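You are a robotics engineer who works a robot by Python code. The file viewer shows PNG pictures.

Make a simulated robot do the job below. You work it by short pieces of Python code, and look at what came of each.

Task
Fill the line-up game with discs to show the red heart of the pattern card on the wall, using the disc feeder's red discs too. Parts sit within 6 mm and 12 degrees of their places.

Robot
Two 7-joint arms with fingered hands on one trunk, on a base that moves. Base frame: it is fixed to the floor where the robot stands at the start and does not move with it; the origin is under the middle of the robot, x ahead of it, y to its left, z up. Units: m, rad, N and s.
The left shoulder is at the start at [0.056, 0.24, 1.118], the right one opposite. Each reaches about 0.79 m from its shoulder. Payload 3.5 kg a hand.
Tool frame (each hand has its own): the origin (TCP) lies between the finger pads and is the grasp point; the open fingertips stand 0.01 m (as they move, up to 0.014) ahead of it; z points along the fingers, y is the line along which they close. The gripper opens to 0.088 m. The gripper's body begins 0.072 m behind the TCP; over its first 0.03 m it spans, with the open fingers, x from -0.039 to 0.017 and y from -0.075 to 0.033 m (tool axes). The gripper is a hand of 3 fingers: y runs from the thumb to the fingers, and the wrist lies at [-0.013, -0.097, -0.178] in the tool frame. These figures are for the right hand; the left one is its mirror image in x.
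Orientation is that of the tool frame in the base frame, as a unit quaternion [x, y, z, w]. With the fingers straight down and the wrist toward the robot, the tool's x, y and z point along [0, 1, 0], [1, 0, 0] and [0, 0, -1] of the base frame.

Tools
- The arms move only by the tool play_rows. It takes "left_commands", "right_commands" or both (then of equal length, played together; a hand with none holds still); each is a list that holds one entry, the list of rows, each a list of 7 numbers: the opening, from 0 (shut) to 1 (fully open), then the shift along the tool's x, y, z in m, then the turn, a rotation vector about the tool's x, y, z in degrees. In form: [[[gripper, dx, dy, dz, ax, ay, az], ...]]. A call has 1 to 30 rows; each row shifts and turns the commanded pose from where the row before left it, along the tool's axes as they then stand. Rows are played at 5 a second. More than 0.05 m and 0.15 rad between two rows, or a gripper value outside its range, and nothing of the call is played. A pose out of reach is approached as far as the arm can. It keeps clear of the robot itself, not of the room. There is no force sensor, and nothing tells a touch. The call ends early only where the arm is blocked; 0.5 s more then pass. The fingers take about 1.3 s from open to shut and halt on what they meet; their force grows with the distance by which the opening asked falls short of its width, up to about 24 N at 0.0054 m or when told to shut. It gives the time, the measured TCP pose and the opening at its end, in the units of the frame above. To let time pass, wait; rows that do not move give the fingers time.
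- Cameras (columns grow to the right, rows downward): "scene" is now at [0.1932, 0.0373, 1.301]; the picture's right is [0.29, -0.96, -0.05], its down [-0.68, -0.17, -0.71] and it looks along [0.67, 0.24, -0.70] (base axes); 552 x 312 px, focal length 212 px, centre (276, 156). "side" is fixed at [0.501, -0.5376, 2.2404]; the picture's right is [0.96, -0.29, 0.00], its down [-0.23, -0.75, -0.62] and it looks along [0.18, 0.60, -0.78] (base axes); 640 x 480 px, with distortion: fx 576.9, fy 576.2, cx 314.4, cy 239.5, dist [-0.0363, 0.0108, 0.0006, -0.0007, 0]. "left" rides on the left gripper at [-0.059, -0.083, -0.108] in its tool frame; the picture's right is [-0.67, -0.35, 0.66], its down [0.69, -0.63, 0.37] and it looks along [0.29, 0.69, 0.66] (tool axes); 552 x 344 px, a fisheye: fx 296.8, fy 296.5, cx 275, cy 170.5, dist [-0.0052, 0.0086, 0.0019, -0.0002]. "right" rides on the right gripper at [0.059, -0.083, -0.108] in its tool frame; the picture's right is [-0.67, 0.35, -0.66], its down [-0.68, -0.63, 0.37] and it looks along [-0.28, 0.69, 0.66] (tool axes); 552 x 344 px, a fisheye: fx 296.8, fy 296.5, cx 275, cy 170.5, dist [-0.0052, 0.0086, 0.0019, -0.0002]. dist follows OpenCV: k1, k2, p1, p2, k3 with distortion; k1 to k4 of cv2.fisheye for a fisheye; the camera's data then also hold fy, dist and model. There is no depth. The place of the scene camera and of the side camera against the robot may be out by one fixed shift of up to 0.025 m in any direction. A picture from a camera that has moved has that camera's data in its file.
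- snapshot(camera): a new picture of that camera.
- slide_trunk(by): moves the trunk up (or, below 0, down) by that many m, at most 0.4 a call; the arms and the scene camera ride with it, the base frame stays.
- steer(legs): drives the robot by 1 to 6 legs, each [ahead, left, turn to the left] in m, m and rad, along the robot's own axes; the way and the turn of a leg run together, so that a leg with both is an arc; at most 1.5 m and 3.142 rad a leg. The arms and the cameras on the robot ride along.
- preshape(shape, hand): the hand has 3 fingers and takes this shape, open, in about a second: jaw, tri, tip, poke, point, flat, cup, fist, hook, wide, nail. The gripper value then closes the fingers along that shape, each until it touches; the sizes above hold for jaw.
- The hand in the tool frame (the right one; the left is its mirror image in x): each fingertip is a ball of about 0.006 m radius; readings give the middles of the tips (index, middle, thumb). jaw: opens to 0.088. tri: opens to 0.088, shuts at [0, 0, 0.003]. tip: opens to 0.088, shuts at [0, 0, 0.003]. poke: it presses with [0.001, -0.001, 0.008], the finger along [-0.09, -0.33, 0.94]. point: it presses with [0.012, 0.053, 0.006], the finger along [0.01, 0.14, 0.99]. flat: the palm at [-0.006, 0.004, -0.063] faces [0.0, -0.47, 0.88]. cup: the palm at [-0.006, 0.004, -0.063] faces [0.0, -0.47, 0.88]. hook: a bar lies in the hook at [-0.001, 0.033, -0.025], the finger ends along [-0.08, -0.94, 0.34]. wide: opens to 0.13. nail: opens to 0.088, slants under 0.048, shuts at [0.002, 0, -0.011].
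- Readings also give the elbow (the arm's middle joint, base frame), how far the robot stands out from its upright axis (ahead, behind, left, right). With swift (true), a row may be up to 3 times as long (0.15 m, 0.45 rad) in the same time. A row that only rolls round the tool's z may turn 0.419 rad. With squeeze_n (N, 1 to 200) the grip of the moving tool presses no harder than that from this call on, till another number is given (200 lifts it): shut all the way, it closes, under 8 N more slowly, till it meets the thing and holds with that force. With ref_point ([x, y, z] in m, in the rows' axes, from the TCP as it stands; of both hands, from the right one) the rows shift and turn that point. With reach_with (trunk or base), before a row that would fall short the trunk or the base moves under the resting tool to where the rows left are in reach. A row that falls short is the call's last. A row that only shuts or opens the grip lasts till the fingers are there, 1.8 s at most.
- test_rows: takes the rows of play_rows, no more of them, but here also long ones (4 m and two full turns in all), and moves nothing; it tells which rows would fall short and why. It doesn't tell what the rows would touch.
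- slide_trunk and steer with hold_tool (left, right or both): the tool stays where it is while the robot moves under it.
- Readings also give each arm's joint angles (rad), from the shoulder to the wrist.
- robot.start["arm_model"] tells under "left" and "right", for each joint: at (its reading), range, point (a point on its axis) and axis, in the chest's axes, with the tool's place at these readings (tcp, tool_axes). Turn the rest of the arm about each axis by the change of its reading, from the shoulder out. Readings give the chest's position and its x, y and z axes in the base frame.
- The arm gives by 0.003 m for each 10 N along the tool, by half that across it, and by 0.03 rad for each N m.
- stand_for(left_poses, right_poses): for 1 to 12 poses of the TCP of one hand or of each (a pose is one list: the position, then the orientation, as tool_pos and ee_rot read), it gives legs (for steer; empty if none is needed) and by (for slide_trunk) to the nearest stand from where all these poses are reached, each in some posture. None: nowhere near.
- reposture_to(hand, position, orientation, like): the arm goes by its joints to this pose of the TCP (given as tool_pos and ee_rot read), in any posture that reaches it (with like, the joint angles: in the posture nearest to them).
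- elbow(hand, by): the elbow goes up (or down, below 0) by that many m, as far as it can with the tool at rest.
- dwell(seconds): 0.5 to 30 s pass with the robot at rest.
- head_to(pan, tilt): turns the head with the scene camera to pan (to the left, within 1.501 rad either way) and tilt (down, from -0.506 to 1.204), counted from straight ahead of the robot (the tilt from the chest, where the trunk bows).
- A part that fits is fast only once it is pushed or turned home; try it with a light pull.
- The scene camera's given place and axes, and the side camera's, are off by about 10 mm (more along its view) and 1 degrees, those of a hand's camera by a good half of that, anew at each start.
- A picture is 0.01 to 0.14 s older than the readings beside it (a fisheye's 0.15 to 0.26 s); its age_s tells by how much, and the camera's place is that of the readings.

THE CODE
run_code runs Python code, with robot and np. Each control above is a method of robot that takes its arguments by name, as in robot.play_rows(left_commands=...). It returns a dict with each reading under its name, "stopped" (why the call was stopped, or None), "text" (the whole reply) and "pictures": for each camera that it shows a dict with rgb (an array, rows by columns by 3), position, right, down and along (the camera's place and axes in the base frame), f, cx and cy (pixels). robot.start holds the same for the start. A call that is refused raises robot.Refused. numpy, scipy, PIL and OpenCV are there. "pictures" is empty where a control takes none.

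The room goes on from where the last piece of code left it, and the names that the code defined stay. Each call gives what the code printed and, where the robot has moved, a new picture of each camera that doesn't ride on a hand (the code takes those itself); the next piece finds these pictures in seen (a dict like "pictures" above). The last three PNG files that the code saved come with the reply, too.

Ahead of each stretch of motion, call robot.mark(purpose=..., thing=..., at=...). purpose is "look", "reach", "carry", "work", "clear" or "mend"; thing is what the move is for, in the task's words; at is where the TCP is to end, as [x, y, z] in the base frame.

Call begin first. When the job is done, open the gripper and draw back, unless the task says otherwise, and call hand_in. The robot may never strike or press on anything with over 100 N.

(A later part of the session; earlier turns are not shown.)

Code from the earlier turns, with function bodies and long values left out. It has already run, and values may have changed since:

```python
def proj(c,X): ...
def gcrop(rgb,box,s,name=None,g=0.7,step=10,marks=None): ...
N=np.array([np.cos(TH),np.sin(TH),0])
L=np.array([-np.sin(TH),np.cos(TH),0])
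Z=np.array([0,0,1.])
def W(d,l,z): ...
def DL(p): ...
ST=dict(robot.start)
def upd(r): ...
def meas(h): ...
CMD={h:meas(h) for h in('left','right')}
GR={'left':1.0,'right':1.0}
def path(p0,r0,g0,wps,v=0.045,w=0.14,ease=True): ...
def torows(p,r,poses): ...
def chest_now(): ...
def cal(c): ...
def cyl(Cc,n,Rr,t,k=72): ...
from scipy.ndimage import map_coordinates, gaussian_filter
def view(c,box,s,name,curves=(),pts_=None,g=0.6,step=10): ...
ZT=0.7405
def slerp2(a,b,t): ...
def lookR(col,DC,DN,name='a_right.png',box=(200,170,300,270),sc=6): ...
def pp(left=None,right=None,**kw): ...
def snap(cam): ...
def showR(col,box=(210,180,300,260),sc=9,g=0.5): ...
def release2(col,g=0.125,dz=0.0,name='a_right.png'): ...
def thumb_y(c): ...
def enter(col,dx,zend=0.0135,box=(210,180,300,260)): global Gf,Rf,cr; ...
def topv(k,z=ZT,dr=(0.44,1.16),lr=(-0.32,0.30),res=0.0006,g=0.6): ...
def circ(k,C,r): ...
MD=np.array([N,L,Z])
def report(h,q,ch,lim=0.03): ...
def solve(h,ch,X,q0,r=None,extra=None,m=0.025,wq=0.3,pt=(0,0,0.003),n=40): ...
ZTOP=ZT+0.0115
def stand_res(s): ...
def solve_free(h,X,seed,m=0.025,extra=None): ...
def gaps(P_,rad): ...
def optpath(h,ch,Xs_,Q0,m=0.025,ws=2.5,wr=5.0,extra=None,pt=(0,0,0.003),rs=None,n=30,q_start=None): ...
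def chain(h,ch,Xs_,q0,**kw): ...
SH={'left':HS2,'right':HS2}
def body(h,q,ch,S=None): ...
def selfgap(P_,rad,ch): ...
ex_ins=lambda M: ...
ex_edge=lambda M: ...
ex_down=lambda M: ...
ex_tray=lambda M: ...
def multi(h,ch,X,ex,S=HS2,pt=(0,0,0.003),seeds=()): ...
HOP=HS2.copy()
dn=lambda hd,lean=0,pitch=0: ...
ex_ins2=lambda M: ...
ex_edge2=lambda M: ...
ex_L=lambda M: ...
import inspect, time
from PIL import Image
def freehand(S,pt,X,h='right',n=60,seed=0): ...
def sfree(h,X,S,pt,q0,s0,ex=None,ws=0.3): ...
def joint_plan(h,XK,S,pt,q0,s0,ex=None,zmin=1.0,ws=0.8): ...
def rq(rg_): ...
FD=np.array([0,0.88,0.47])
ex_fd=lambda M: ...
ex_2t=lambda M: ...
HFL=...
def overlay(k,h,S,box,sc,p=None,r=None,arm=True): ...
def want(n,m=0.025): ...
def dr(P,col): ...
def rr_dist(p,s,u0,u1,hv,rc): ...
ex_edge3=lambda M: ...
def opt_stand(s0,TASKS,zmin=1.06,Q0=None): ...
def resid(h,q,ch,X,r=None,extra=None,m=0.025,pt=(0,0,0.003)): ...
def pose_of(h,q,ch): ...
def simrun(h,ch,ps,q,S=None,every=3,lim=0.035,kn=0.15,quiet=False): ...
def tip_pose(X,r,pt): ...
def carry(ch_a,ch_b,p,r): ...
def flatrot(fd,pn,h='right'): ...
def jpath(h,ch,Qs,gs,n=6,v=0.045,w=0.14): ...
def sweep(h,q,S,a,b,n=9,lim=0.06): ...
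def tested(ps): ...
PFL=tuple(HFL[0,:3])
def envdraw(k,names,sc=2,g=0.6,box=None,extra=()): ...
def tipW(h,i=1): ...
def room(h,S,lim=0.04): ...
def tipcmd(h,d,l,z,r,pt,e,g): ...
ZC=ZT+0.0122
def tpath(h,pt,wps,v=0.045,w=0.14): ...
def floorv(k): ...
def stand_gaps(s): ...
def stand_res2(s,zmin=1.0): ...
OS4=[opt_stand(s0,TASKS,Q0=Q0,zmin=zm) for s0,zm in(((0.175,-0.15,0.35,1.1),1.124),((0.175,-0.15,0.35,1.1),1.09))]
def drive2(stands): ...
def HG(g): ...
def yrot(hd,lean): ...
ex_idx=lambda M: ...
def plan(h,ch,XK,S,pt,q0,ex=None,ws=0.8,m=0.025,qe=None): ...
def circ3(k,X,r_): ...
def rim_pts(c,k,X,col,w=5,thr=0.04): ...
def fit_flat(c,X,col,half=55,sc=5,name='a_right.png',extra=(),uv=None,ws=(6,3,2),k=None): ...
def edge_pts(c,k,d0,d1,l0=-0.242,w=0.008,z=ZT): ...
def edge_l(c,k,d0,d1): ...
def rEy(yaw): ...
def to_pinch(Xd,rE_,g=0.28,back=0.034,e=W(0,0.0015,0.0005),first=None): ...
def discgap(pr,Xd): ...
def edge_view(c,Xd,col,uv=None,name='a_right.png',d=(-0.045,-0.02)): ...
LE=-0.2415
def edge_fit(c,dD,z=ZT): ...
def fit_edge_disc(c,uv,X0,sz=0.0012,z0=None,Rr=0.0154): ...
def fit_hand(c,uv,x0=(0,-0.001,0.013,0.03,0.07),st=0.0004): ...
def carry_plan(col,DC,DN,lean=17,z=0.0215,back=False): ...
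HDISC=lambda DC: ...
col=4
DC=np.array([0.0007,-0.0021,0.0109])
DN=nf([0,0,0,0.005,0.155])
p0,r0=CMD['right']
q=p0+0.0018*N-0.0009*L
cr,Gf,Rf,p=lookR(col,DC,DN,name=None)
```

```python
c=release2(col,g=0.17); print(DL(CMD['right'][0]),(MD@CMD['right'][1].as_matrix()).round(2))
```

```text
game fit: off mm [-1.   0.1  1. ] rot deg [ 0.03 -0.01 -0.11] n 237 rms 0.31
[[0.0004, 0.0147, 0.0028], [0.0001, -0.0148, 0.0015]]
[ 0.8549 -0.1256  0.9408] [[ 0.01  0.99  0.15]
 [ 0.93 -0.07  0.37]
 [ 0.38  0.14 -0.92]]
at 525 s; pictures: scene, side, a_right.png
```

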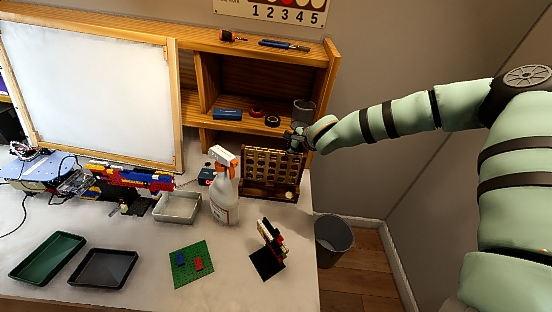

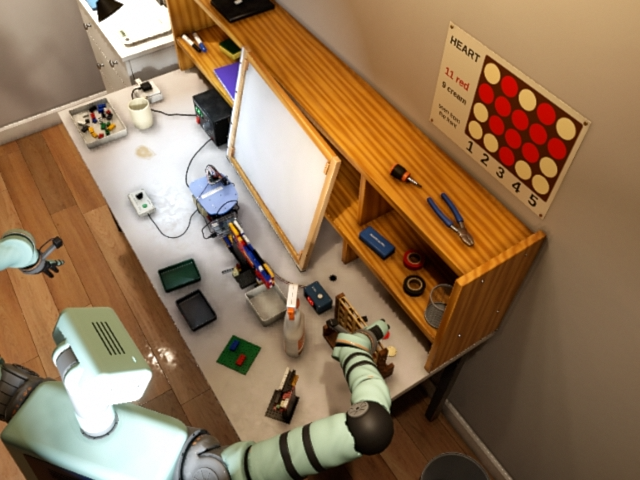

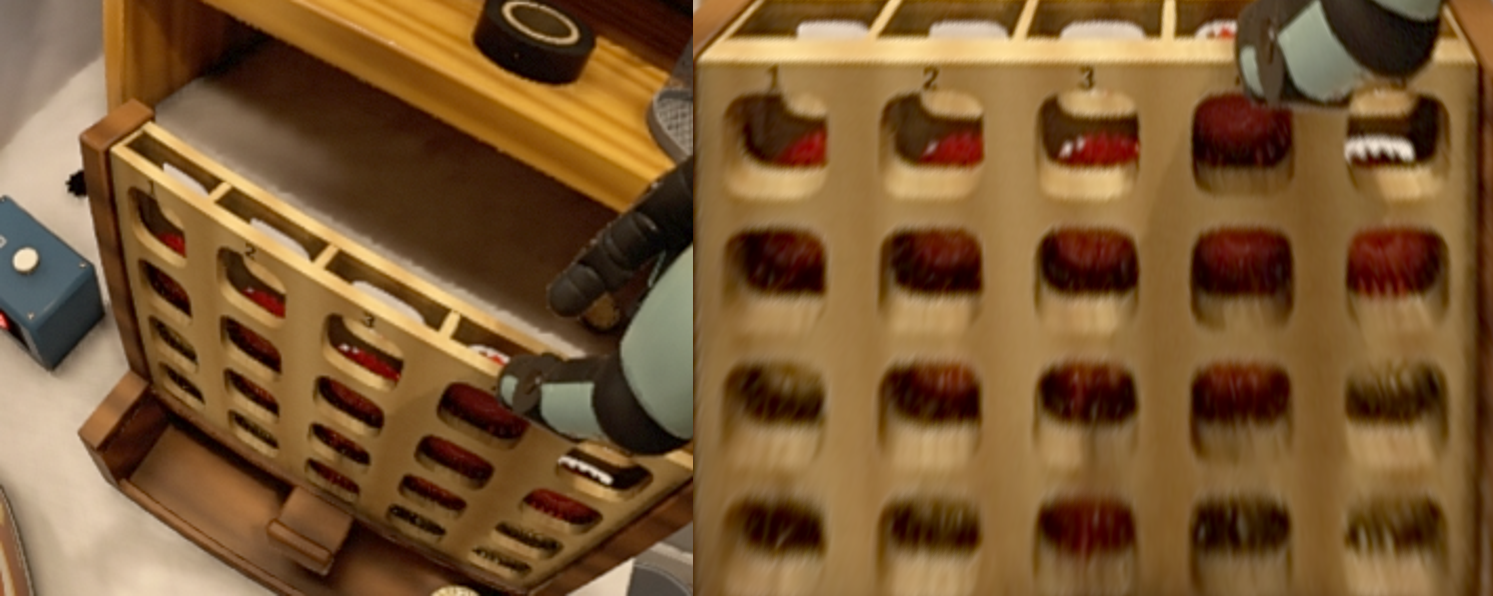

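```python
t0=time.time(); ch2=chest_now(); print(DL(ch2[0]))
KP=[(0.961,-0.081),(0.9445,-0.133),(0.943,-0.175),(0.942,-0.2),(0.942,-0.228)]; XK=[W(d,l,ZTOP) for d,l in KP]
ex_f2=lambda M:np.r_[max(0,(M@FD)[2]+0.8)/0.05]
Qb=plan('right',ch2,XK,HFL,PFL,[0.6,0.96,-0.08,0.78,2.31,-1.49,1.35],ex_f2,ws=1.5,m=0.03,qe=OS4[0][0][2])
for q in Qb: M=MD@pose_of('right',q,ch2)[1].as_matrix(); print('fingers',(M@FD).round(2),'palm',(M@[0,-0.47,0.88]).round(2),'x',M[:,0].round(2))
SH['right']=HOP
for d in(0.92,0.94):
  for yaw in(5,15,25):
    q,c_=solve('right',ch2,W(d,-0.251,ZT+0.003),OS4[0][0][2],rEy(yaw)); print(d,yaw,round(c_,1),report('right',q,ch2,0.04))
print(time.time()-t0)
```

```text
[ 0.1859 -0.1307  1.1243]
cost 7.7
  [ 0.961 -0.081  0.752] q [ 0.8   0.91 -0.33  0.59  2.45 -1.38  1.19] z [-0.38  0.92 -0.06] y [ 0.55  0.18 -0.81] {'grid': (22, 11), 'board': (23, 13), 'panel': (27, 13)}
  [ 0.944 -0.133  0.752] q [ 0.7   0.97 -0.23  0.66  2.43 -1.55  1.19] z [-0.49  0.86 -0.13] y [ 0.56  0.19 -0.8 ] {'grid': (26, 11), 'footR': (17, 5), 'panel': (29, 15)}
  [ 0.943 -0.175  0.752] q [ 0.57  1.02 -0.11  0.79  2.36 -1.52  1.34] z [-0.39  0.91 -0.14] y [ 0.53  0.1  -0.84] {'footR': (18, 3), 'panel': (29, 15)}
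  [ 0.942 -0.2    0.752] q [ 0.5   1.01 -0.    0.84  2.32 -1.5   1.52] z [-0.26  0.96 -0.09] y [ 0.44  0.04 -0.9 ] {'panel': (19, 7)}
  [ 0.942 -0.228  0.752] q [ 0.43  1.01  0.1   0.87  2.27 -1.47  1.7 ] z [-0.09  0.99 -0.04] y [ 0.34 -0.01 -0.94] {'panel': (15, 7)}
fingers [ 0.31  0.59 -0.74] palm [-0.6   0.73  0.33] x [0.74 0.34 0.58]
fingers [ 0.27  0.58 -0.77] palm [-0.69  0.67  0.26] x [0.67 0.46 0.58]
fingers [ 0.28  0.51 -0.81] palm [-0.6   0.75  0.27] x [0.75 0.41 0.52]
fingers [ 0.27  0.49 -0.83] palm [-0.43  0.83  0.34] x [0.86 0.27 0.44]
fingers [ 0.26  0.46 -0.85] palm [-0.24  0.88  0.41] x [0.93 0.1  0.34]
0.92 5 19.9 q [ 0.76  0.8   1.34  0.28  1.   -1.83  1.74] z [ 0.1   0.99 -0.07] y [ 0.   -0.07 -1.  ] {'table': (39, 3)}
0.92 15 0.2 q [ 0.44  0.76  0.55  0.71  1.82 -1.57  2.03] z [ 0.26  0.96 -0.06] y [-0.02 -0.06 -1.  ] {'table': (39, 3)}
0.92 25 0.0 q [ 0.23  0.85  0.23  0.98  1.97 -1.16  2.15] z [ 0.42  0.9  -0.06] y [-0.03 -0.05 -1.  ] {'table': (37, 3)}
0.94 5 155.0 q [ 0.69  0.92  0.22  0.23  2.04 -1.59  1.72] z [ 0.13  0.99 -0.09] y [ 0.02 -0.09 -1.  ] {'table': (38, 3)}
0.94 15 3.4 q [ 0.61  0.8   0.65  0.42  1.67 -1.59  1.89] z [ 0.26  0.96 -0.06] y [-0.01 -0.06 -1.  ] {'table': (39, 3)}
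0.94 25 0.0 q [ 0.34  0.86  0.22  0.82  1.99 -1.2   2.09] z [ 0.42  0.9  -0.06] y [-0.03 -0.05 -1.  ] {'table': (37, 3)}
2.7288269996643066
at 525 s; pictures: none, as the robot has not moved
```

```python
RB=[pose_of('right',q,ch2)[1] for q in Qb]; rPU=flatrot((0.33,0.22,-0.92),(-0.42,0.9,0.06)); SH['right']=HFL
for d,l in((0.93,-0.2),(0.93,-0.22)): q,c_=solve('right',ch2,W(d,l,ZT+0.0075),Qb[-1],rPU,pt=PFL); print(round(c_,1),report('right',q,ch2,0.04))
p0,r0=CMD['right']; rM=slerp2(r0,RB[2],0.8)
w1=[(p0+0.028*Z-0.004*L,r0,0.17,0.02),(W(0.865,-0.19,0.985),slerp2(r0,RB[2],0.3),0.4),(W(0.88,-0.25,0.95),rM,0.8)]
ps1=path(p0,r0,0.17,w1); Q=simrun('right',ch2,ps1,ST['right_joint angles'],HG(0.6),every=2,kn=0.05)
save=CMD['right'],GR['right']; CMD['right']=ps1[-1][:2]; GR['right']=1.0
w2=[(W(0.945,-0.20,0.85),RB[2],1.0),(W(0.947,-0.155,0.80),slerp2(RB[2],RB[1],0.6),1.0),(W(0.9445,-0.134,0.765),RB[1],1.0,0.025)]
ps2=tpath('right',PFL,w2); CMD['right'],GR['right']=save
print(DL(ps1[-1][0]+rM.apply(PFL))); Q=simrun('right',ch2,ps2,Q[-1],HFL,every=1,kn=0.05)
```

```text
0.0 q [ 0.43  1.05 -0.05  1.18  1.93 -1.38  1.85] z [-0.22  0.9  -0.38] y [ 0.49 -0.23 -0.84] {'table': (39, 4), 'grid': (25, 11), 'footR': (16, 2)}
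0.0 q [ 0.39  1.07 -0.03  1.17  1.96 -1.39  1.81] z [-0.22  0.9  -0.38] y [ 0.49 -0.23 -0.84] {'table': (39, 4), 'footR': (33, 0), 'panel': (34, 7)}
0 tcp [ 0.855 -0.128  0.962] q [-0.74  2.22  0.54  1.9   1.   -0.75  2.36] elbow [ 0.61 -0.41  1.26] 
2 tcp [ 0.858 -0.153  0.98 ] q [-0.58  2.09  0.45  1.85  1.38 -0.66  1.98] elbow [ 0.59 -0.45  1.24] 
4 tcp [ 0.866 -0.194  0.985] q [-0.49  1.93  0.42  1.7   1.95 -0.7   1.47] elbow [ 0.58 -0.48  1.21] 
6 tcp [ 0.872 -0.221  0.979] q [-0.51  1.96  0.3   1.51  2.59 -0.75  1.05] elbow [ 0.59 -0.48  1.22] 
7 tcp [ 0.875 -0.233  0.972] q [-0.85  2.    0.53  1.38  2.84 -0.82  0.86] elbow [ 0.59 -0.47  1.22] e 0.0299
8 tcp [ 0.877 -0.242  0.962] q [-1.13  2.04  0.84  1.22  2.84 -0.95  0.8 ] elbow [ 0.6  -0.46  1.22] e 0.0988
9 tcp [ 0.88 -0.25  0.95] q [-1.13  2.09  0.89  1.08  2.84 -1.08  0.79] elbow [ 0.61 -0.44  1.22] e 0.1706
least room {'grid': (25, 1, 0)}
[ 0.9431 -0.2702  0.8881]
0 tcp [ 0.887 -0.221  0.944] q [-1.13  2.14  0.99  1.03  2.84 -1.1   0.86] elbow [ 0.61 -0.43  1.23] e 0.2146
1 tcp [ 0.895 -0.196  0.931] q [-1.13  2.18  1.09  0.99  2.84 -1.11  0.92] elbow [ 0.62 -0.42  1.23] e 0.2663
2 tcp [ 0.897 -0.171  0.907] q [-1.13  2.21  1.13  1.02  2.84 -1.03  0.85] elbow [ 0.62 -0.41  1.23] e 0.3090
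3 tcp [ 0.897 -0.15   0.878] q [-1.13  2.24  1.16  1.07  2.84 -0.94  0.73] elbow [ 0.62 -0.4   1.23] e 0.3521
4 tcp [ 0.895 -0.138  0.856] q [-1.13  2.25  1.18  1.11  2.84 -0.87  0.64] elbow [ 0.62 -0.4   1.23] e 0.3840
5 tcp [ 0.892 -0.132  0.839] q [-1.13  2.25  1.19  1.13  2.84 -0.83  0.56] elbow [ 0.62 -0.39  1.23] e 0.4082
least room {'panel': (-16, 1, 0), 'topboard': (-9, 7, 2), 'cup': (14, 1, 0)}
at 525 s; pictures: none, as the robot has not moved
```

```python
SH['right']=HFL; qn=np.array(ST['right_joint angles'])
rN=slerp2(RB[2],rPU,0.5); qN,c_=solve('right',ch2,W(0.935,-0.27,0.80),Qb[2],rN,pt=PFL); print(report('right',qN,ch2,0.05),DL(pose_of('right',qN,ch2)[0]))
for t in np.linspace(0,1,7): q=qn+(qN-qn)*t; p,r_=pose_of('right',q,ch2); SH['right']=HG(0.3); print(DL(p).round(3),round((r0.inv()*r_).magnitude(),2),report('right',q,ch2,0.04))
pN=pose_of('right',qN,ch2)[0]
for kn in(0.05,0.15):
    w1=[(p0+0.026*Z-0.006*L,r0,0.17,0.02),(W(0.85,-0.205,0.965),slerp2(r0,rN,0.22),0.3),(W(0.86,-0.255,0.92),slerp2(r0,rN,0.55),0.5),(pN,rN,0.8)]
    ps1=path(p0,r0,0.17,w1); Q=simrun('right',ch2,ps1,qn,HG(0.6),every=2,kn=kn)
t=robot.test_rows(right_commands=[torows(p0,r0,ps1)]); print(t['text'])
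```

```text
q [ 0.31  1.25 -0.02  1.04  2.41 -1.49  1.53] z [-0.3   0.92 -0.26] y [ 0.52 -0.07 -0.85] {'panel': (40, 7)} [ 0.8909 -0.2442  0.8749]
[ 0.854 -0.128  0.942] 0.0 q [-0.83  2.25  0.57  1.9   0.9  -0.74  2.46] z [ 0.15  0.37 -0.92] y [ 0.99 -0.07  0.14] {'grid': (3, 1)}
[ 0.919 -0.219  0.988] 0.3 q [-0.64  2.08  0.47  1.76  1.15 -0.86  2.3 ] z [ 0.28  0.35 -0.89] y [ 0.92 -0.36  0.15] {}
[ 0.945 -0.301  0.998] 0.56 q [-0.45  1.91  0.37  1.61  1.4  -0.99  2.15] z [ 0.28  0.37 -0.88] y [ 0.82 -0.58  0.02] {}
[ 0.944 -0.35   0.972] 0.78 q [-0.26  1.75  0.27  1.47  1.65 -1.11  1.99] z [ 0.19  0.48 -0.86] y [ 0.71 -0.67 -0.21] {}
[ 0.93  -0.354  0.931] 0.97 q [-0.07  1.58  0.17  1.33  1.91 -1.24  1.84] z [ 0.05  0.66 -0.75] y [ 0.63 -0.6  -0.49] {}
[ 0.911 -0.314  0.893] 1.15 q [ 0.12  1.41  0.07  1.19  2.16 -1.36  1.69] z [-0.12  0.83 -0.55] y [ 0.57 -0.39 -0.72] {}
[ 0.891 -0.244  0.875] 1.33 q [ 0.31  1.25 -0.02  1.04  2.41 -1.49  1.53] z [-0.3   0.92 -0.26] y [ 0.52 -0.07 -0.85] {}
0 tcp [ 0.855 -0.129  0.964] q [-0.73  2.21  0.54  1.91  1.01 -0.76  2.35] elbow [ 0.61 -0.41  1.26] 
2 tcp [ 0.851 -0.19   0.966] q [-0.52  1.9   0.44  1.9   1.38 -0.76  1.9 ] elbow [ 0.58 -0.49  1.21] 
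4 tcp [ 0.853 -0.238  0.948] q [-0.48  1.72  0.44  1.75  1.81 -0.82  1.54] elbow [ 0.56 -0.52  1.17] 
6 tcp [ 0.862 -0.255  0.916] q [-0.23  1.7   0.08  1.56  2.24 -0.83  1.29] elbow [ 0.57 -0.51  1.15] 
8 tcp [ 0.874 -0.253  0.894] q [ 0.1   1.53 -0.14  1.33  2.43 -1.09  1.33] elbow [ 0.59 -0.5   1.1 ] 
10 tcp [ 0.891 -0.244  0.875] q [ 0.33  1.35 -0.22  1.05  2.56 -1.37  1.44] elbow [ 0.61 -0.47  1.05] 
least room {'grid': (27, 1, 0)}
0 tcp [ 0.855 -0.129  0.964] q [-0.72  2.22  0.53  1.91  1.01 -0.76  2.35] elbow [ 0.61 -0.41  1.26] 
2 tcp [ 0.851 -0.19   0.966] q [-0.48  1.9   0.41  1.9   1.38 -0.77  1.9 ] elbow [ 0.58 -0.49  1.21] 
4 tcp [ 0.853 -0.238  0.948] q [-0.41  1.68  0.4   1.76  1.79 -0.87  1.56] elbow [ 0.56 -0.52  1.16] 
6 tcp [ 0.862 -0.255  0.916] q [-0.18  1.6   0.15  1.56  2.14 -0.94  1.38] elbow [ 0.57 -0.52  1.13] 
8 tcp [ 0.874 -0.253  0.894] q [ 0.08  1.44 -0.    1.33  2.32 -1.19  1.42] elbow [ 0.59 -0.5   1.07] 
10 tcp [ 0.891 -0.244  0.875] q [ 0.32  1.26 -0.04  1.04  2.42 -1.47  1.52] elbow [ 0.6  -0.46  1.03] 
least room {'grid': (27, 1, 0)}
every row is in reach
right fingertips at the last pose, as now bent (base frame): [[0.929, 0.003, 0.861], [0.938, -0.036, 0.883], [0.914, 0.0, 0.886]]
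at 526 s; pictures: scene, side
```

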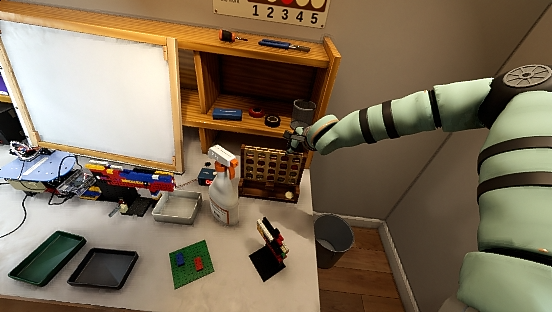

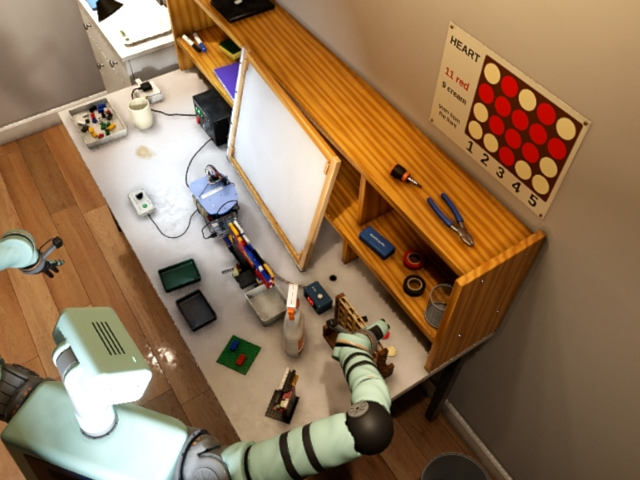

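```python
ps1=[(p,r_,0.17) for p,r_,g in ps1]; ps1+=ps1[-1:]
robot.mark(purpose='reach',thing='cream disc behind the game',at=[float(a) for a in pN])
pp(right=ps1)
def shape(h,s):
    r=upd(robot.preshape(shape=s,hand=h)); GR[h]=1.0; print(s,r['stopped'],ST['clock'],ST[h+'_fingertips'],(DL(meas(h)[0]-CMD[h][0])*1000).round(1))
shape('right','flat'); room('right',HFL); c=snap('right')
Image.fromarray(envdraw(cal(c),['footR','panel','grid'],2,extra=[cyl(W(d,l,ZT+0.0031),Z,0.0156,0.0062)[1] for d,l in((0.9445,-0.1328),(0.961,-0.081),(1.069,-0.175))])).save('a_right.png')
```

```text
right n 12 t 528.8 dlz [ 0.893  -0.2429  0.8732] err mm [ 2.2  1.3 -1.7] deg [ 0.1   0.13 -0.16] open 0.0157 j [ 0.34  1.36 -0.25  1.04  2.6  -1.36  1.41]
flat None 529.7 [[0.0094, 0.0788, -0.0177], [-0.0086, 0.0865, -0.0138], [0.0388, 0.044, -0.0383]] [ 2.3  1.1 -1.7]
q [ 0.34  1.36 -0.25  1.04  2.6  -1.36  1.41] z [-0.3   0.92 -0.25] y [ 0.52 -0.06 -0.85] {'panel': (38, 7)} elbow [ 0.61  -0.465  1.052]
at 530 s; pictures: scene, side, a_right.png
```

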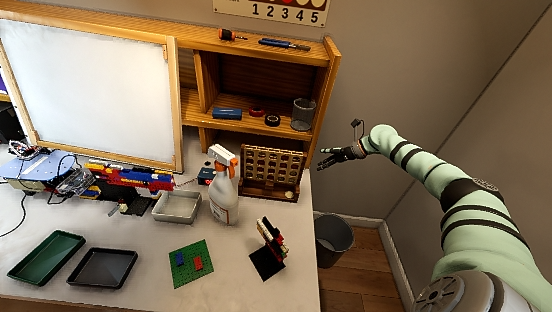

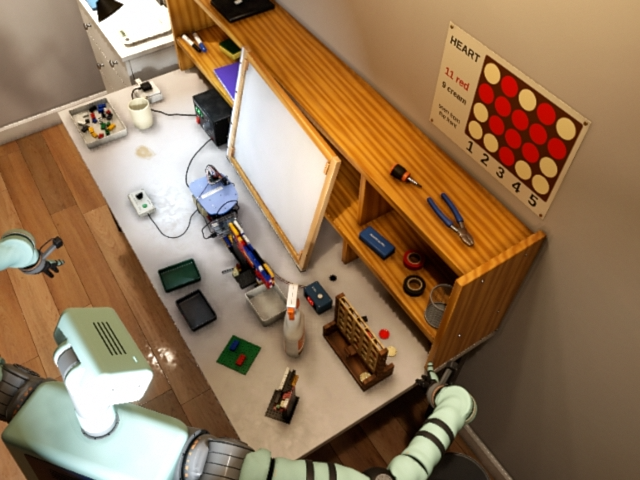

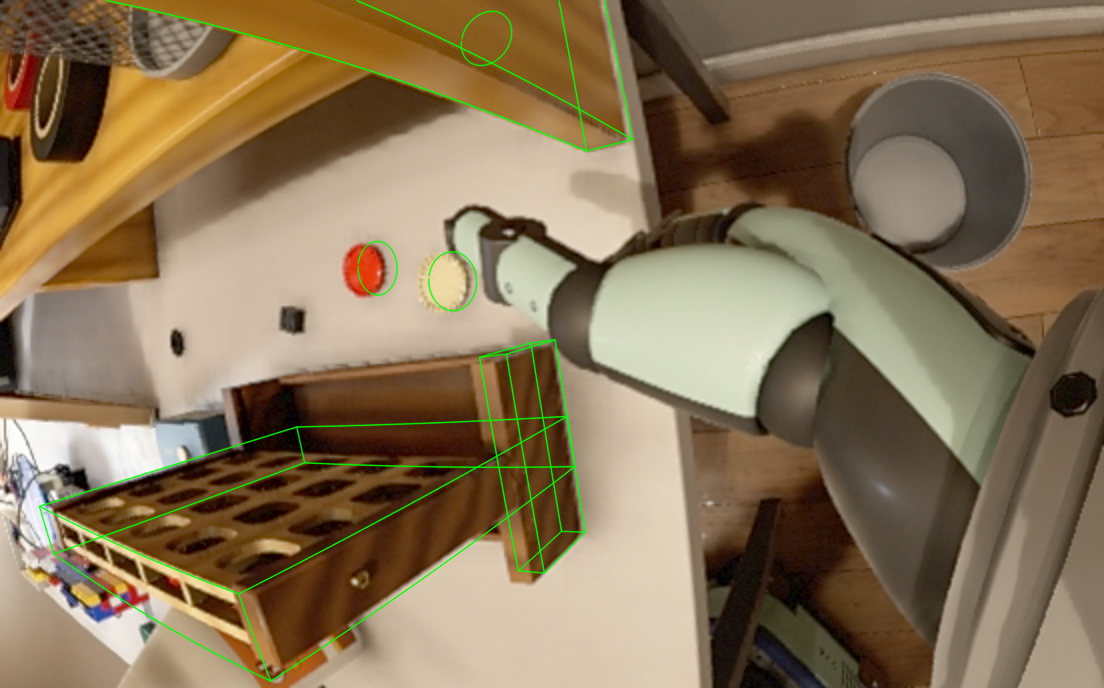

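```python
k=cal(c); Image.fromarray(topv(k,z=ZT+0.0031,dr=(0.88,1.02),lr=(-0.27,-0.03),res=0.00025)).save('a_2.png')
XR3=fit_flat(c,W(0.961,-0.077,ZT+0.0031),'red',name=None); XC3=fit_flat(c,W(0.9445,-0.1315,ZT+0.0031),'cream',half=30,sc=8,ws=(3,2))
w2=[(W(0.944,-0.205,0.785),slerp2(rN,RB[2],0.8),1.0),(W(0.946,-0.16,0.775),slerp2(RB[2],RB[1],0.5),1.0),(W(0.9445,-0.133,0.764),RB[1],1.0,0.025)]
ps2=tpath('right',PFL,w2); Q=simrun('right',ch2,ps2,ST['right_joint angles'],HFL,every=1,kn=0.05)
```

```text
disc [ 0.9606 -0.0717  0.7436] 57
disc [ 0.9464 -0.1336  0.7436] 27
0 tcp [ 0.896 -0.211  0.867] q [ 0.46  1.25 -0.26  0.96  2.55 -1.42  1.39] elbow [ 0.62 -0.44  1.03] 
1 tcp [ 0.897 -0.177  0.858] q [ 0.55  1.15 -0.26  0.87  2.52 -1.47  1.34] elbow [ 0.63 -0.41  1.01] 
2 tcp [ 0.896 -0.147  0.848] q [ 0.64  1.06 -0.25  0.78  2.48 -1.51  1.28] elbow [ 0.64 -0.38  1.  ] 
3 tcp [ 0.892 -0.131  0.838] q [ 0.68  1.   -0.24  0.72  2.44 -1.54  1.23] elbow [ 0.64 -0.36  0.99] 
least room {'panel': (24, 7, 0), 'footR': (21, 3, 3), 'board': (30, 8, 1), 'grid': (26, 11, 3)}
at 530 s; pictures: a_2.png, a_right.png
```

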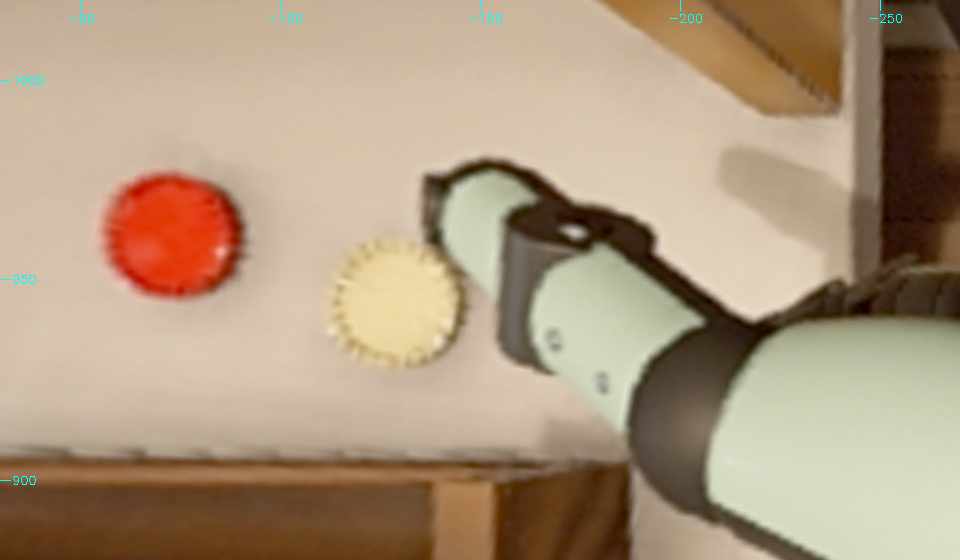

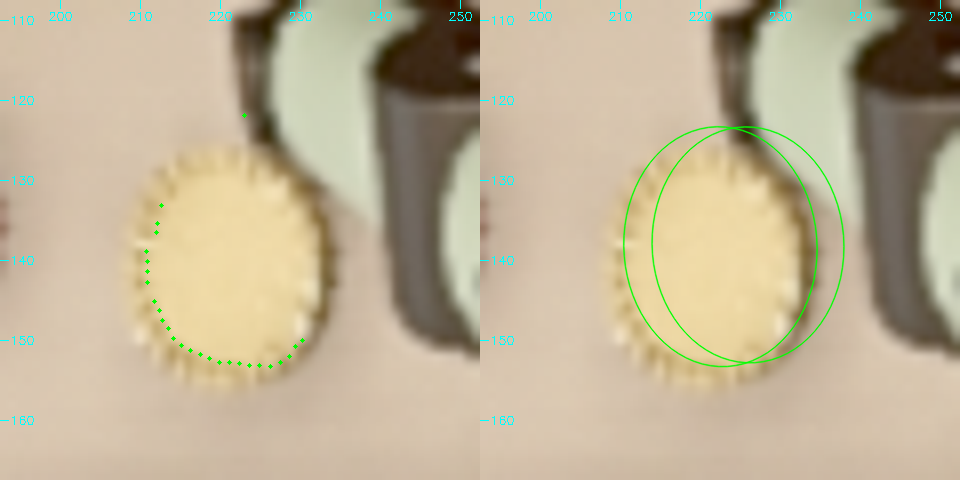

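```python
eF=W(0.0015,0.0015,-0.0015); zz=ZC-0.0025
w2=[(W(0.944,-0.205,0.785)-eF,slerp2(rN,RB[2],0.8),1.0),(W(0.946,-0.16,0.775)-eF,slerp2(RB[2],RB[1],0.5),1.0),(W(0.9445,-0.133,0.762)-eF,RB[1],1.0,0.022)]
ps2=tpath('right',PFL,w2)+[tipcmd('right',0.9445,-0.1315,z,RB[1],PFL,eF,1.0) for z in(ZC+0.003,zz,zz,zz)]
def flatlook(Xg,name='a_right.png',box=(270,50,450,210),sc=5,extra=()):
    c=snap('right'); k=cal(c); tw=tipW('right'); print('tip',DL(tw).round(4),c['tips'][1]); Xg=np.r_[tw[:2],ZT+0.0031] if Xg is None else Xg; u=proj(k,tw)[0].astype(int); box=(u[0]-65,u[1]-65,u[0]+65,u[1]+65)
    Image.fromarray(np.hstack([gcrop(c['rgb'],box,sc,None,g=0.7),view(k,box,sc,None,curves=list(cyl(Xg,Z,0.0156,0.0062))+[circ3(k,tw,0.006)]+list(extra),g=0.7)])).save(name); return c
if tested({'right':ps2}):
    robot.mark(purpose='reach',thing='cream disc behind the game',at=[float(a) for a in ps2[-1][0]])
    pp(right=ps2); room('right',HFL); c=flatlook(W(0.944,-0.130,ZT+0.0031))
```

```text
right n 8 t 531.8 dlz [ 0.8906 -0.1287  0.8269] err mm [-0.1  1.8  1.1] deg [ 0.03 -0.28 -0.51] open 0.0 j [ 0.68  1.01 -0.29  0.7   2.49 -1.51  1.17]
q [ 0.68  1.01 -0.29  0.7   2.49 -1.51  1.17] z [-0.49  0.86 -0.13] y [ 0.57  0.2  -0.8 ] {'table': (38, 3), 'grid': (26, 11), 'footR': (15, 3), 'panel': (32, 15)} elbow [ 0.639 -0.364  0.992]
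tip [ 0.9418 -0.1269  0.7551] [-0.0072  0.0868 -0.0138]
at 532 s; pictures: scene, side, a_right.png
```

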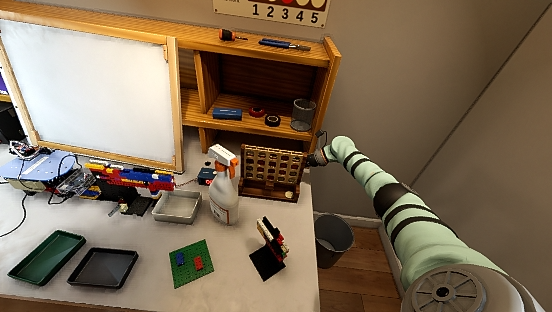

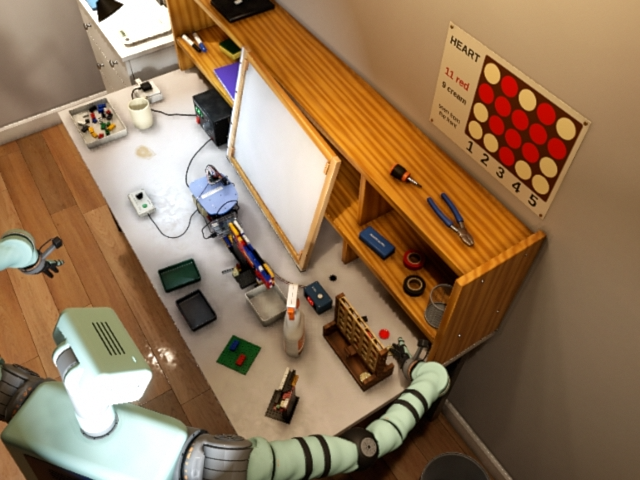

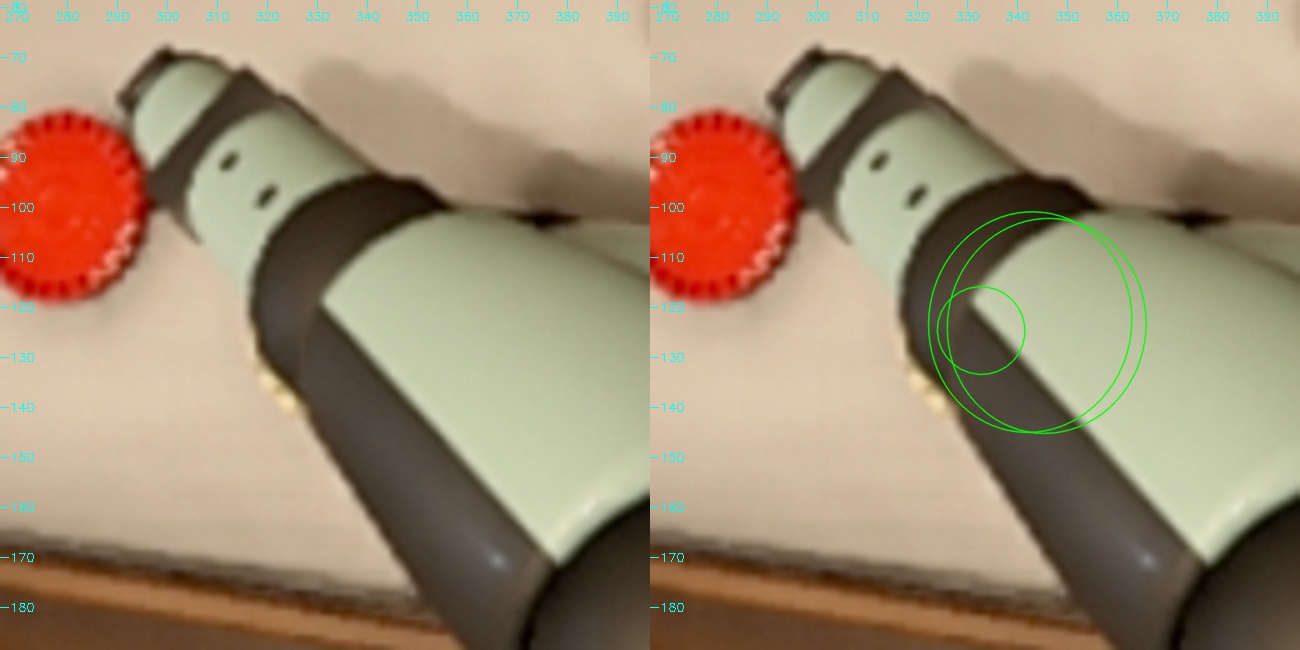

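```python
def flat_drag(wps,z=None,e=None,play=True,what='disc to the table edge'):
    e=eF if e is None else e; w=[(W(d,l,zz if z is None else z)+dz*Z-e,r_,1.0) for d,l,dz,r_ in wps]; pr=tpath('right',PFL,w,v=0.016,w=0.09); pr+=pr[-1:]*2
    simrun('right',ch2,[(p+e,a,b) for p,a,b in pr],ST['right_joint angles'],HFL,quiet=True,kn=0.05)
    if play and tested({'right':pr}):
        robot.mark(purpose='carry',thing=what,at=[float(a) for a in pr[-1][0]]); pp(right=pr); room('right',HFL)
wp=[(0.946,-0.175,0.0003,slerp2(RB[2],rPU,0.25)),(0.942,-0.2,0.0006,slerp2(RB[2],rPU,0.7)),(0.933,-0.219,0.001,rPU)]
flat_drag(wp,what='cream disc to the table edge'); c=flatlook(None,extra=[np.array([W(a,LE,ZT) for a in(0.88,0.99)])])
```

```text
least room {'grid': (31, 11, 0), 'footR': (16, 3, 1), 'panel': (27, 15, 2)}
right n 8 t 533.9 dlz [ 0.8916 -0.1779  0.825 ] err mm [-0.2  2.8  1.1] deg [-0.48 -0.33 -1.15] open 0.0 j [ 0.45  1.3  -0.4   1.19  2.22 -1.12  1.67]
q [ 0.45  1.3  -0.4   1.19  2.22 -1.12  1.67] z [-0.22  0.9  -0.38] y [ 0.51 -0.23 -0.83] {'footR': (33, 0), 'panel': (34, 7)} elbow [ 0.618 -0.446  1.038]
tip [ 0.9329 -0.219   0.7536] [-0.0101  0.0897 -0.0184]
at 534 s; pictures: scene, side, a_right.png
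```

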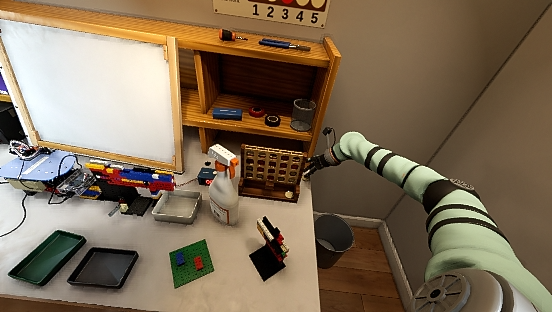

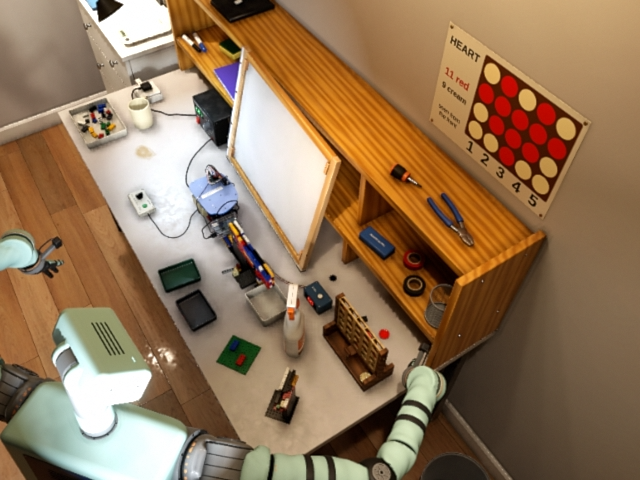

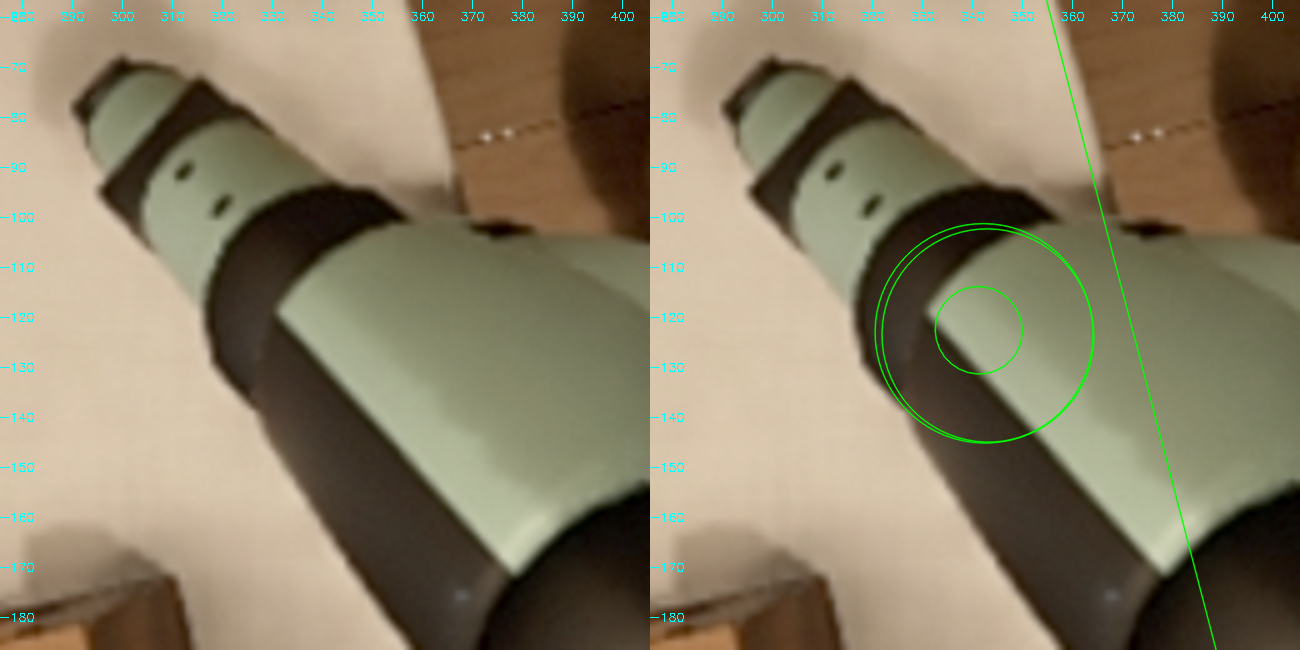

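```python
s2=snap('scene'); view(cal(s2),(290,160,325,195),20,'a_2.png',curves=[cyl(W(0.933,-0.221,ZT+0.0031),Z,0.0156,0.0062)[1]],g=0.8)
rPU2=flatrot((0.22,0.24,-0.95),(0.36,0.88,0.3)); print((MD@rPU2.as_matrix()).round(2),(rPU.inv()*rPU2).magnitude())
eF=W(0.001,0.002,-0.001); ZP=ZT+0.0075
def hop_plan(dD,lD,back=0.028):
    r0=CMD['right'][1]; t0_=CMD['right'][0]+r0.apply(PFL)
    w=[(np.r_[t0_[:2],0]+(ZC+0.007)*Z-eF[2]*Z,r0,1.0,0.012),(W(dD+0.001,lD+back-0.006,ZC+0.011)-eF,slerp2(r0,rPU2,0.8),1.0),(W(dD,lD+back,ZP+0.004)-eF,rPU2,1.0,0.015)]
    pr=tpath('right',PFL,w)+[tipcmd('right',dD,lD+back,ZP,rPU2,PFL,eF,1.0)]*3; return pr
pr=hop_plan(0.934,-0.221); Q=simrun('right',ch2,[(p+eF,a,b) for p,a,b in pr],ST['right_joint angles'],HFL,every=2,kn=0.05); print([DL(p+r_.apply(PFL)+eF).round(3).tolist() for p,r_,g in pr])
```

```text
[[ 0.91  0.02  0.42]
 [-0.41 -0.2   0.89]
 [ 0.11 -0.98 -0.18]] 0.8537895902677017
0 tcp [ 0.895 -0.178  0.833] q [ 0.46  1.3  -0.4   1.19  2.22 -1.12  1.73] elbow [ 0.62 -0.44  1.04] 
2 tcp [ 0.914 -0.171  0.841] q [ 0.46  1.3  -0.41  1.22  2.19 -1.01  1.97] elbow [ 0.62 -0.45  1.04] 
4 tcp [ 0.932 -0.165  0.846] q [ 0.47  1.31 -0.45  1.25  2.13 -0.88  2.25] elbow [ 0.62 -0.44  1.04] 
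6 tcp [ 0.948 -0.163  0.836] q [ 0.5   1.31 -0.53  1.26  2.03 -0.73  2.53] elbow [ 0.62 -0.44  1.04] 
8 tcp [ 0.948 -0.163  0.832] q [ 0.5   1.31 -0.54  1.25  2.03 -0.72  2.52] elbow [ 0.62 -0.44  1.04] 
9 tcp [ 0.948 -0.163  0.832] q [ 0.5   1.31 -0.54  1.25  2.03 -0.72  2.52] elbow [ 0.62 -0.44  1.04] 
least room {'footR': (15, 3, 7), 'panel': (21, 7, 4), 'grid': (28, 11, 7), 'table': (34, 4, 7)}
[[0.933, -0.218, 0.76], [0.933, -0.216, 0.762], [0.934, -0.212, 0.763], [0.934, -0.208, 0.763], [0.935, -0.202, 0.764], [0.935, -0.198, 0.763], [0.934, -0.193, 0.752], [0.934, -0.193, 0.748], [0.934, -0.193, 0.748], [0.934, -0.193, 0.748]]
at 534 s; pictures: a_2.png
```

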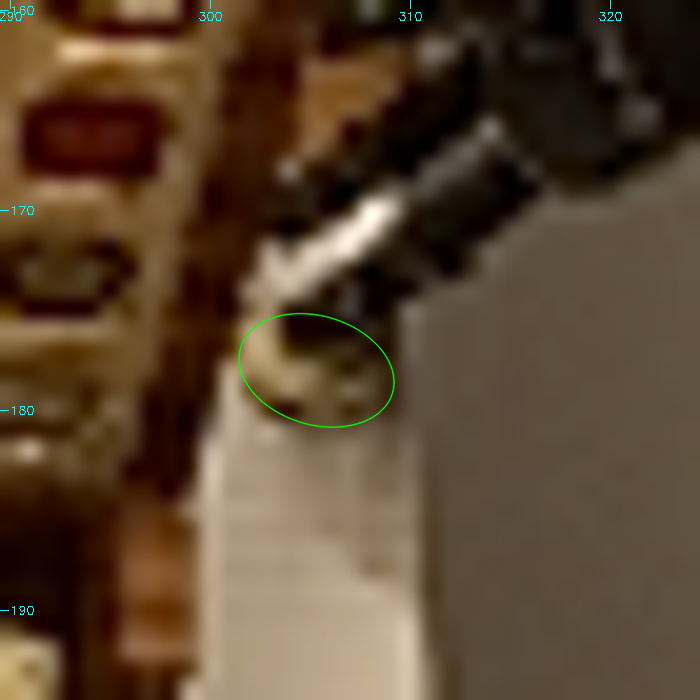

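```python
ZP=ZT+0.008; pr=hop_plan(0.934,-0.221)
if tested({'right':pr}):
    robot.mark(purpose='reach',thing='cream disc near the table edge',at=[float(a) for a in pr[-1][0]])
    pp(right=pr); room('right',HFL); c=flatlook(W(0.933,-0.221,ZT+0.0031),extra=[np.array([W(a,LE,ZT) for a in(0.88,0.99)])]); Image.fromarray(topv(cal(c),z=ZT+0.0031,dr=(0.88,1.0),lr=(-0.28,-0.16),res=0.00015)).save('a_2.png')
```

```text
right n 10 t 536.0 dlz [ 0.9457 -0.1646  0.8335] err mm [-0.8  0.2 -0.5] deg [-0.08 -0.24 -0.07] open 0.0 j [ 0.5   1.34 -0.56  1.27  2.08 -0.7   2.5 ]
q [ 0.5   1.34 -0.56  1.27  2.08 -0.7   2.5 ] z [ 0.42  0.89 -0.17] y [ 0.02 -0.2  -0.98] {'table': (36, 4), 'grid': (32, 11), 'footR': (17, 2), 'panel': (23, 7)} elbow [ 0.621 -0.445  1.046]
tip [ 0.9318 -0.1932  0.7485] [-0.0103  0.0887 -0.0162]
at 536 s; pictures: scene, side, a_right.png, a_2.png
```

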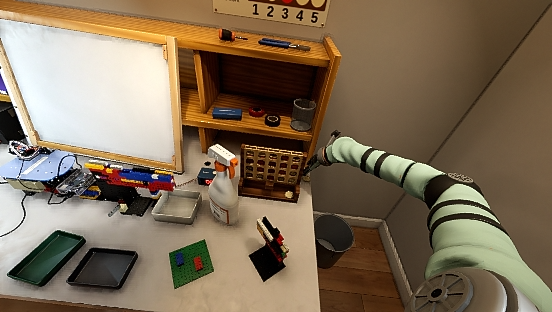

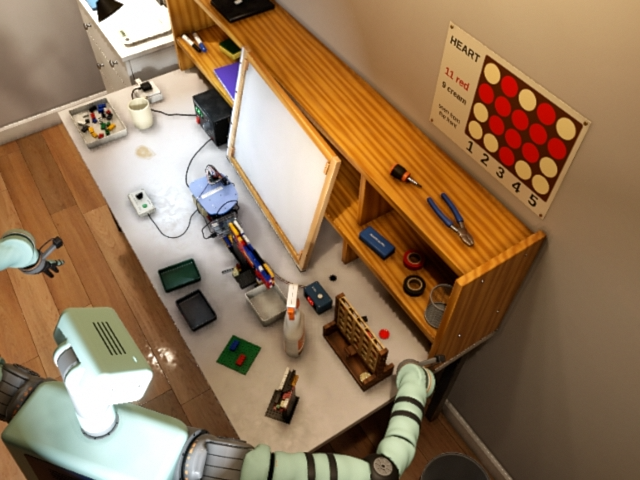

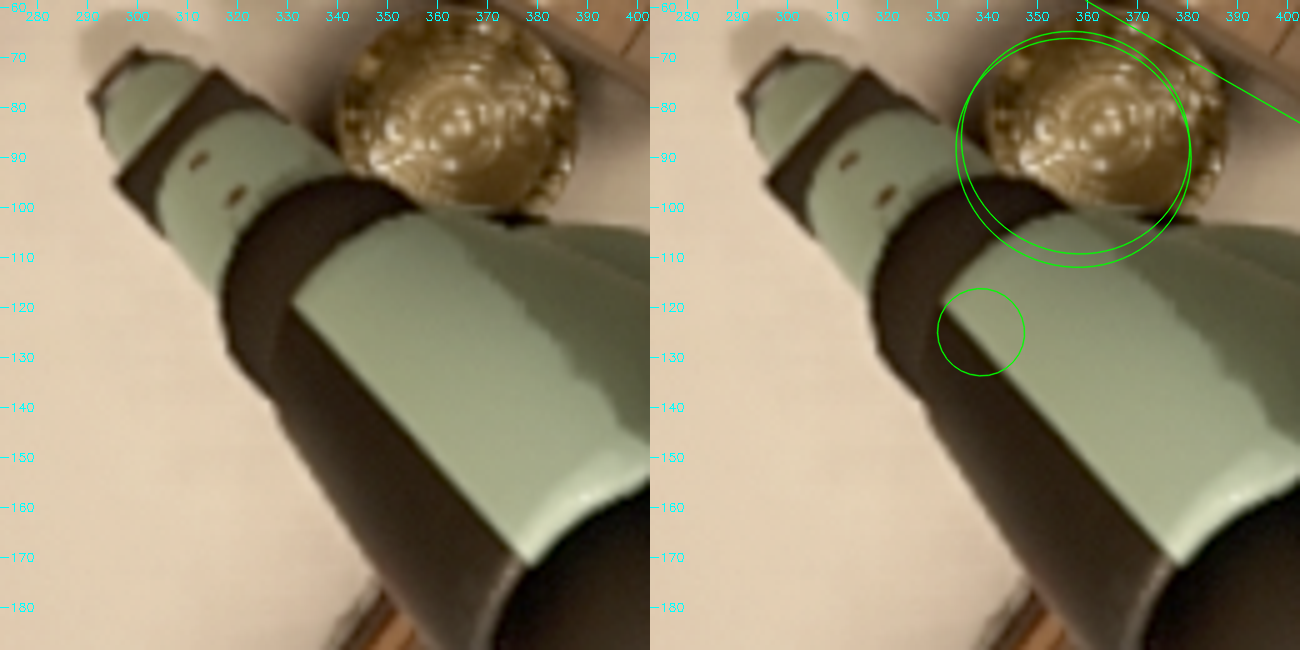

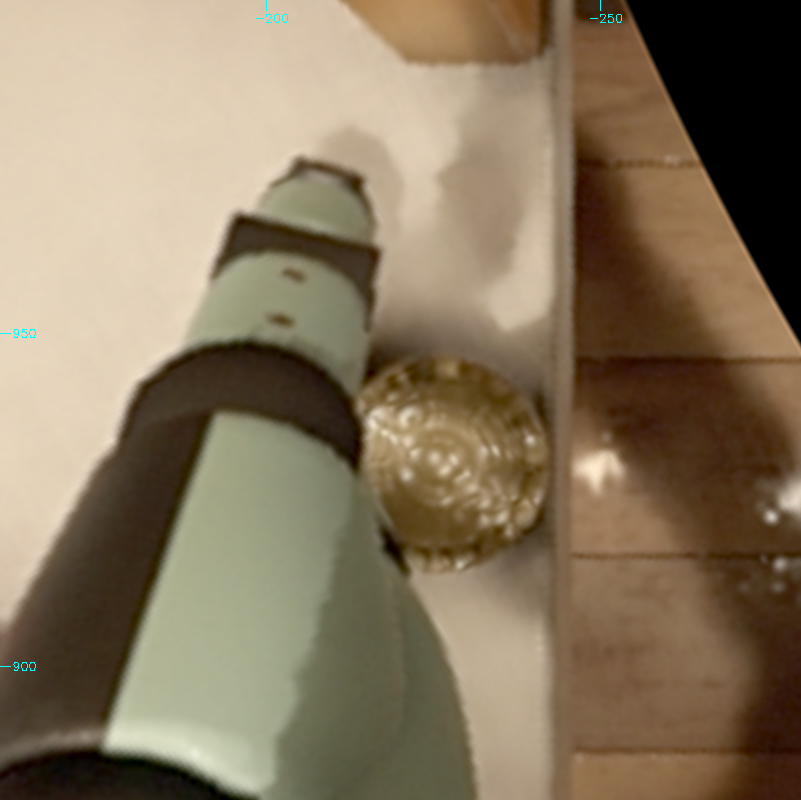

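```python
def edge2(c,dD,rngs=((-0.045,-0.025),(0.025,0.05)),z=ZT):
    "the top's right edge: the first strong fall of brightness from inside"
    k=cal(c); I=c['rgb'].astype(float)[...,1:].sum(2); s=np.arange(-0.236,-0.25,-0.0001); out=[]
    for a,b in rngs:
        rows_=[]
        for d in np.arange(dD+a,dD+b,0.001):
            uv=proj(k,np.array([W(d,l,z) for l in s])); rows_.append(map_coordinates(I,[uv[:,1],uv[:,0]],order=1))
        v=gaussian_filter(np.mean(rows_,0),2); g=v[:-6]-v[6:]; pk=[i for i in range(1,len(g)-1) if g[i]>=g[i-1] and g[i]>g[i+1] and g[i]>0.45*g.max()]; out.append([round(s[i+3]*1000,1) for i in pk])
    print('edge steps',out); return out
k=cal(c); edge2(c,0.93)
Xd=fit_flat(c,W(0.9305,-0.226,ZT+0.0031),'cream',uv=[(388.7,83),(366,59.5),(339.7,83),(344,69.5),(383,68.5),(386,94),(380,101)],half=35,sc=9)
```

```text
edge steps [[np.float64(-242.0)], [np.float64(-242.5), np.float64(-245.5)]]
disc [ 0.9308 -0.2268  0.7436] 7
at 536 s; pictures: a_right.png
```

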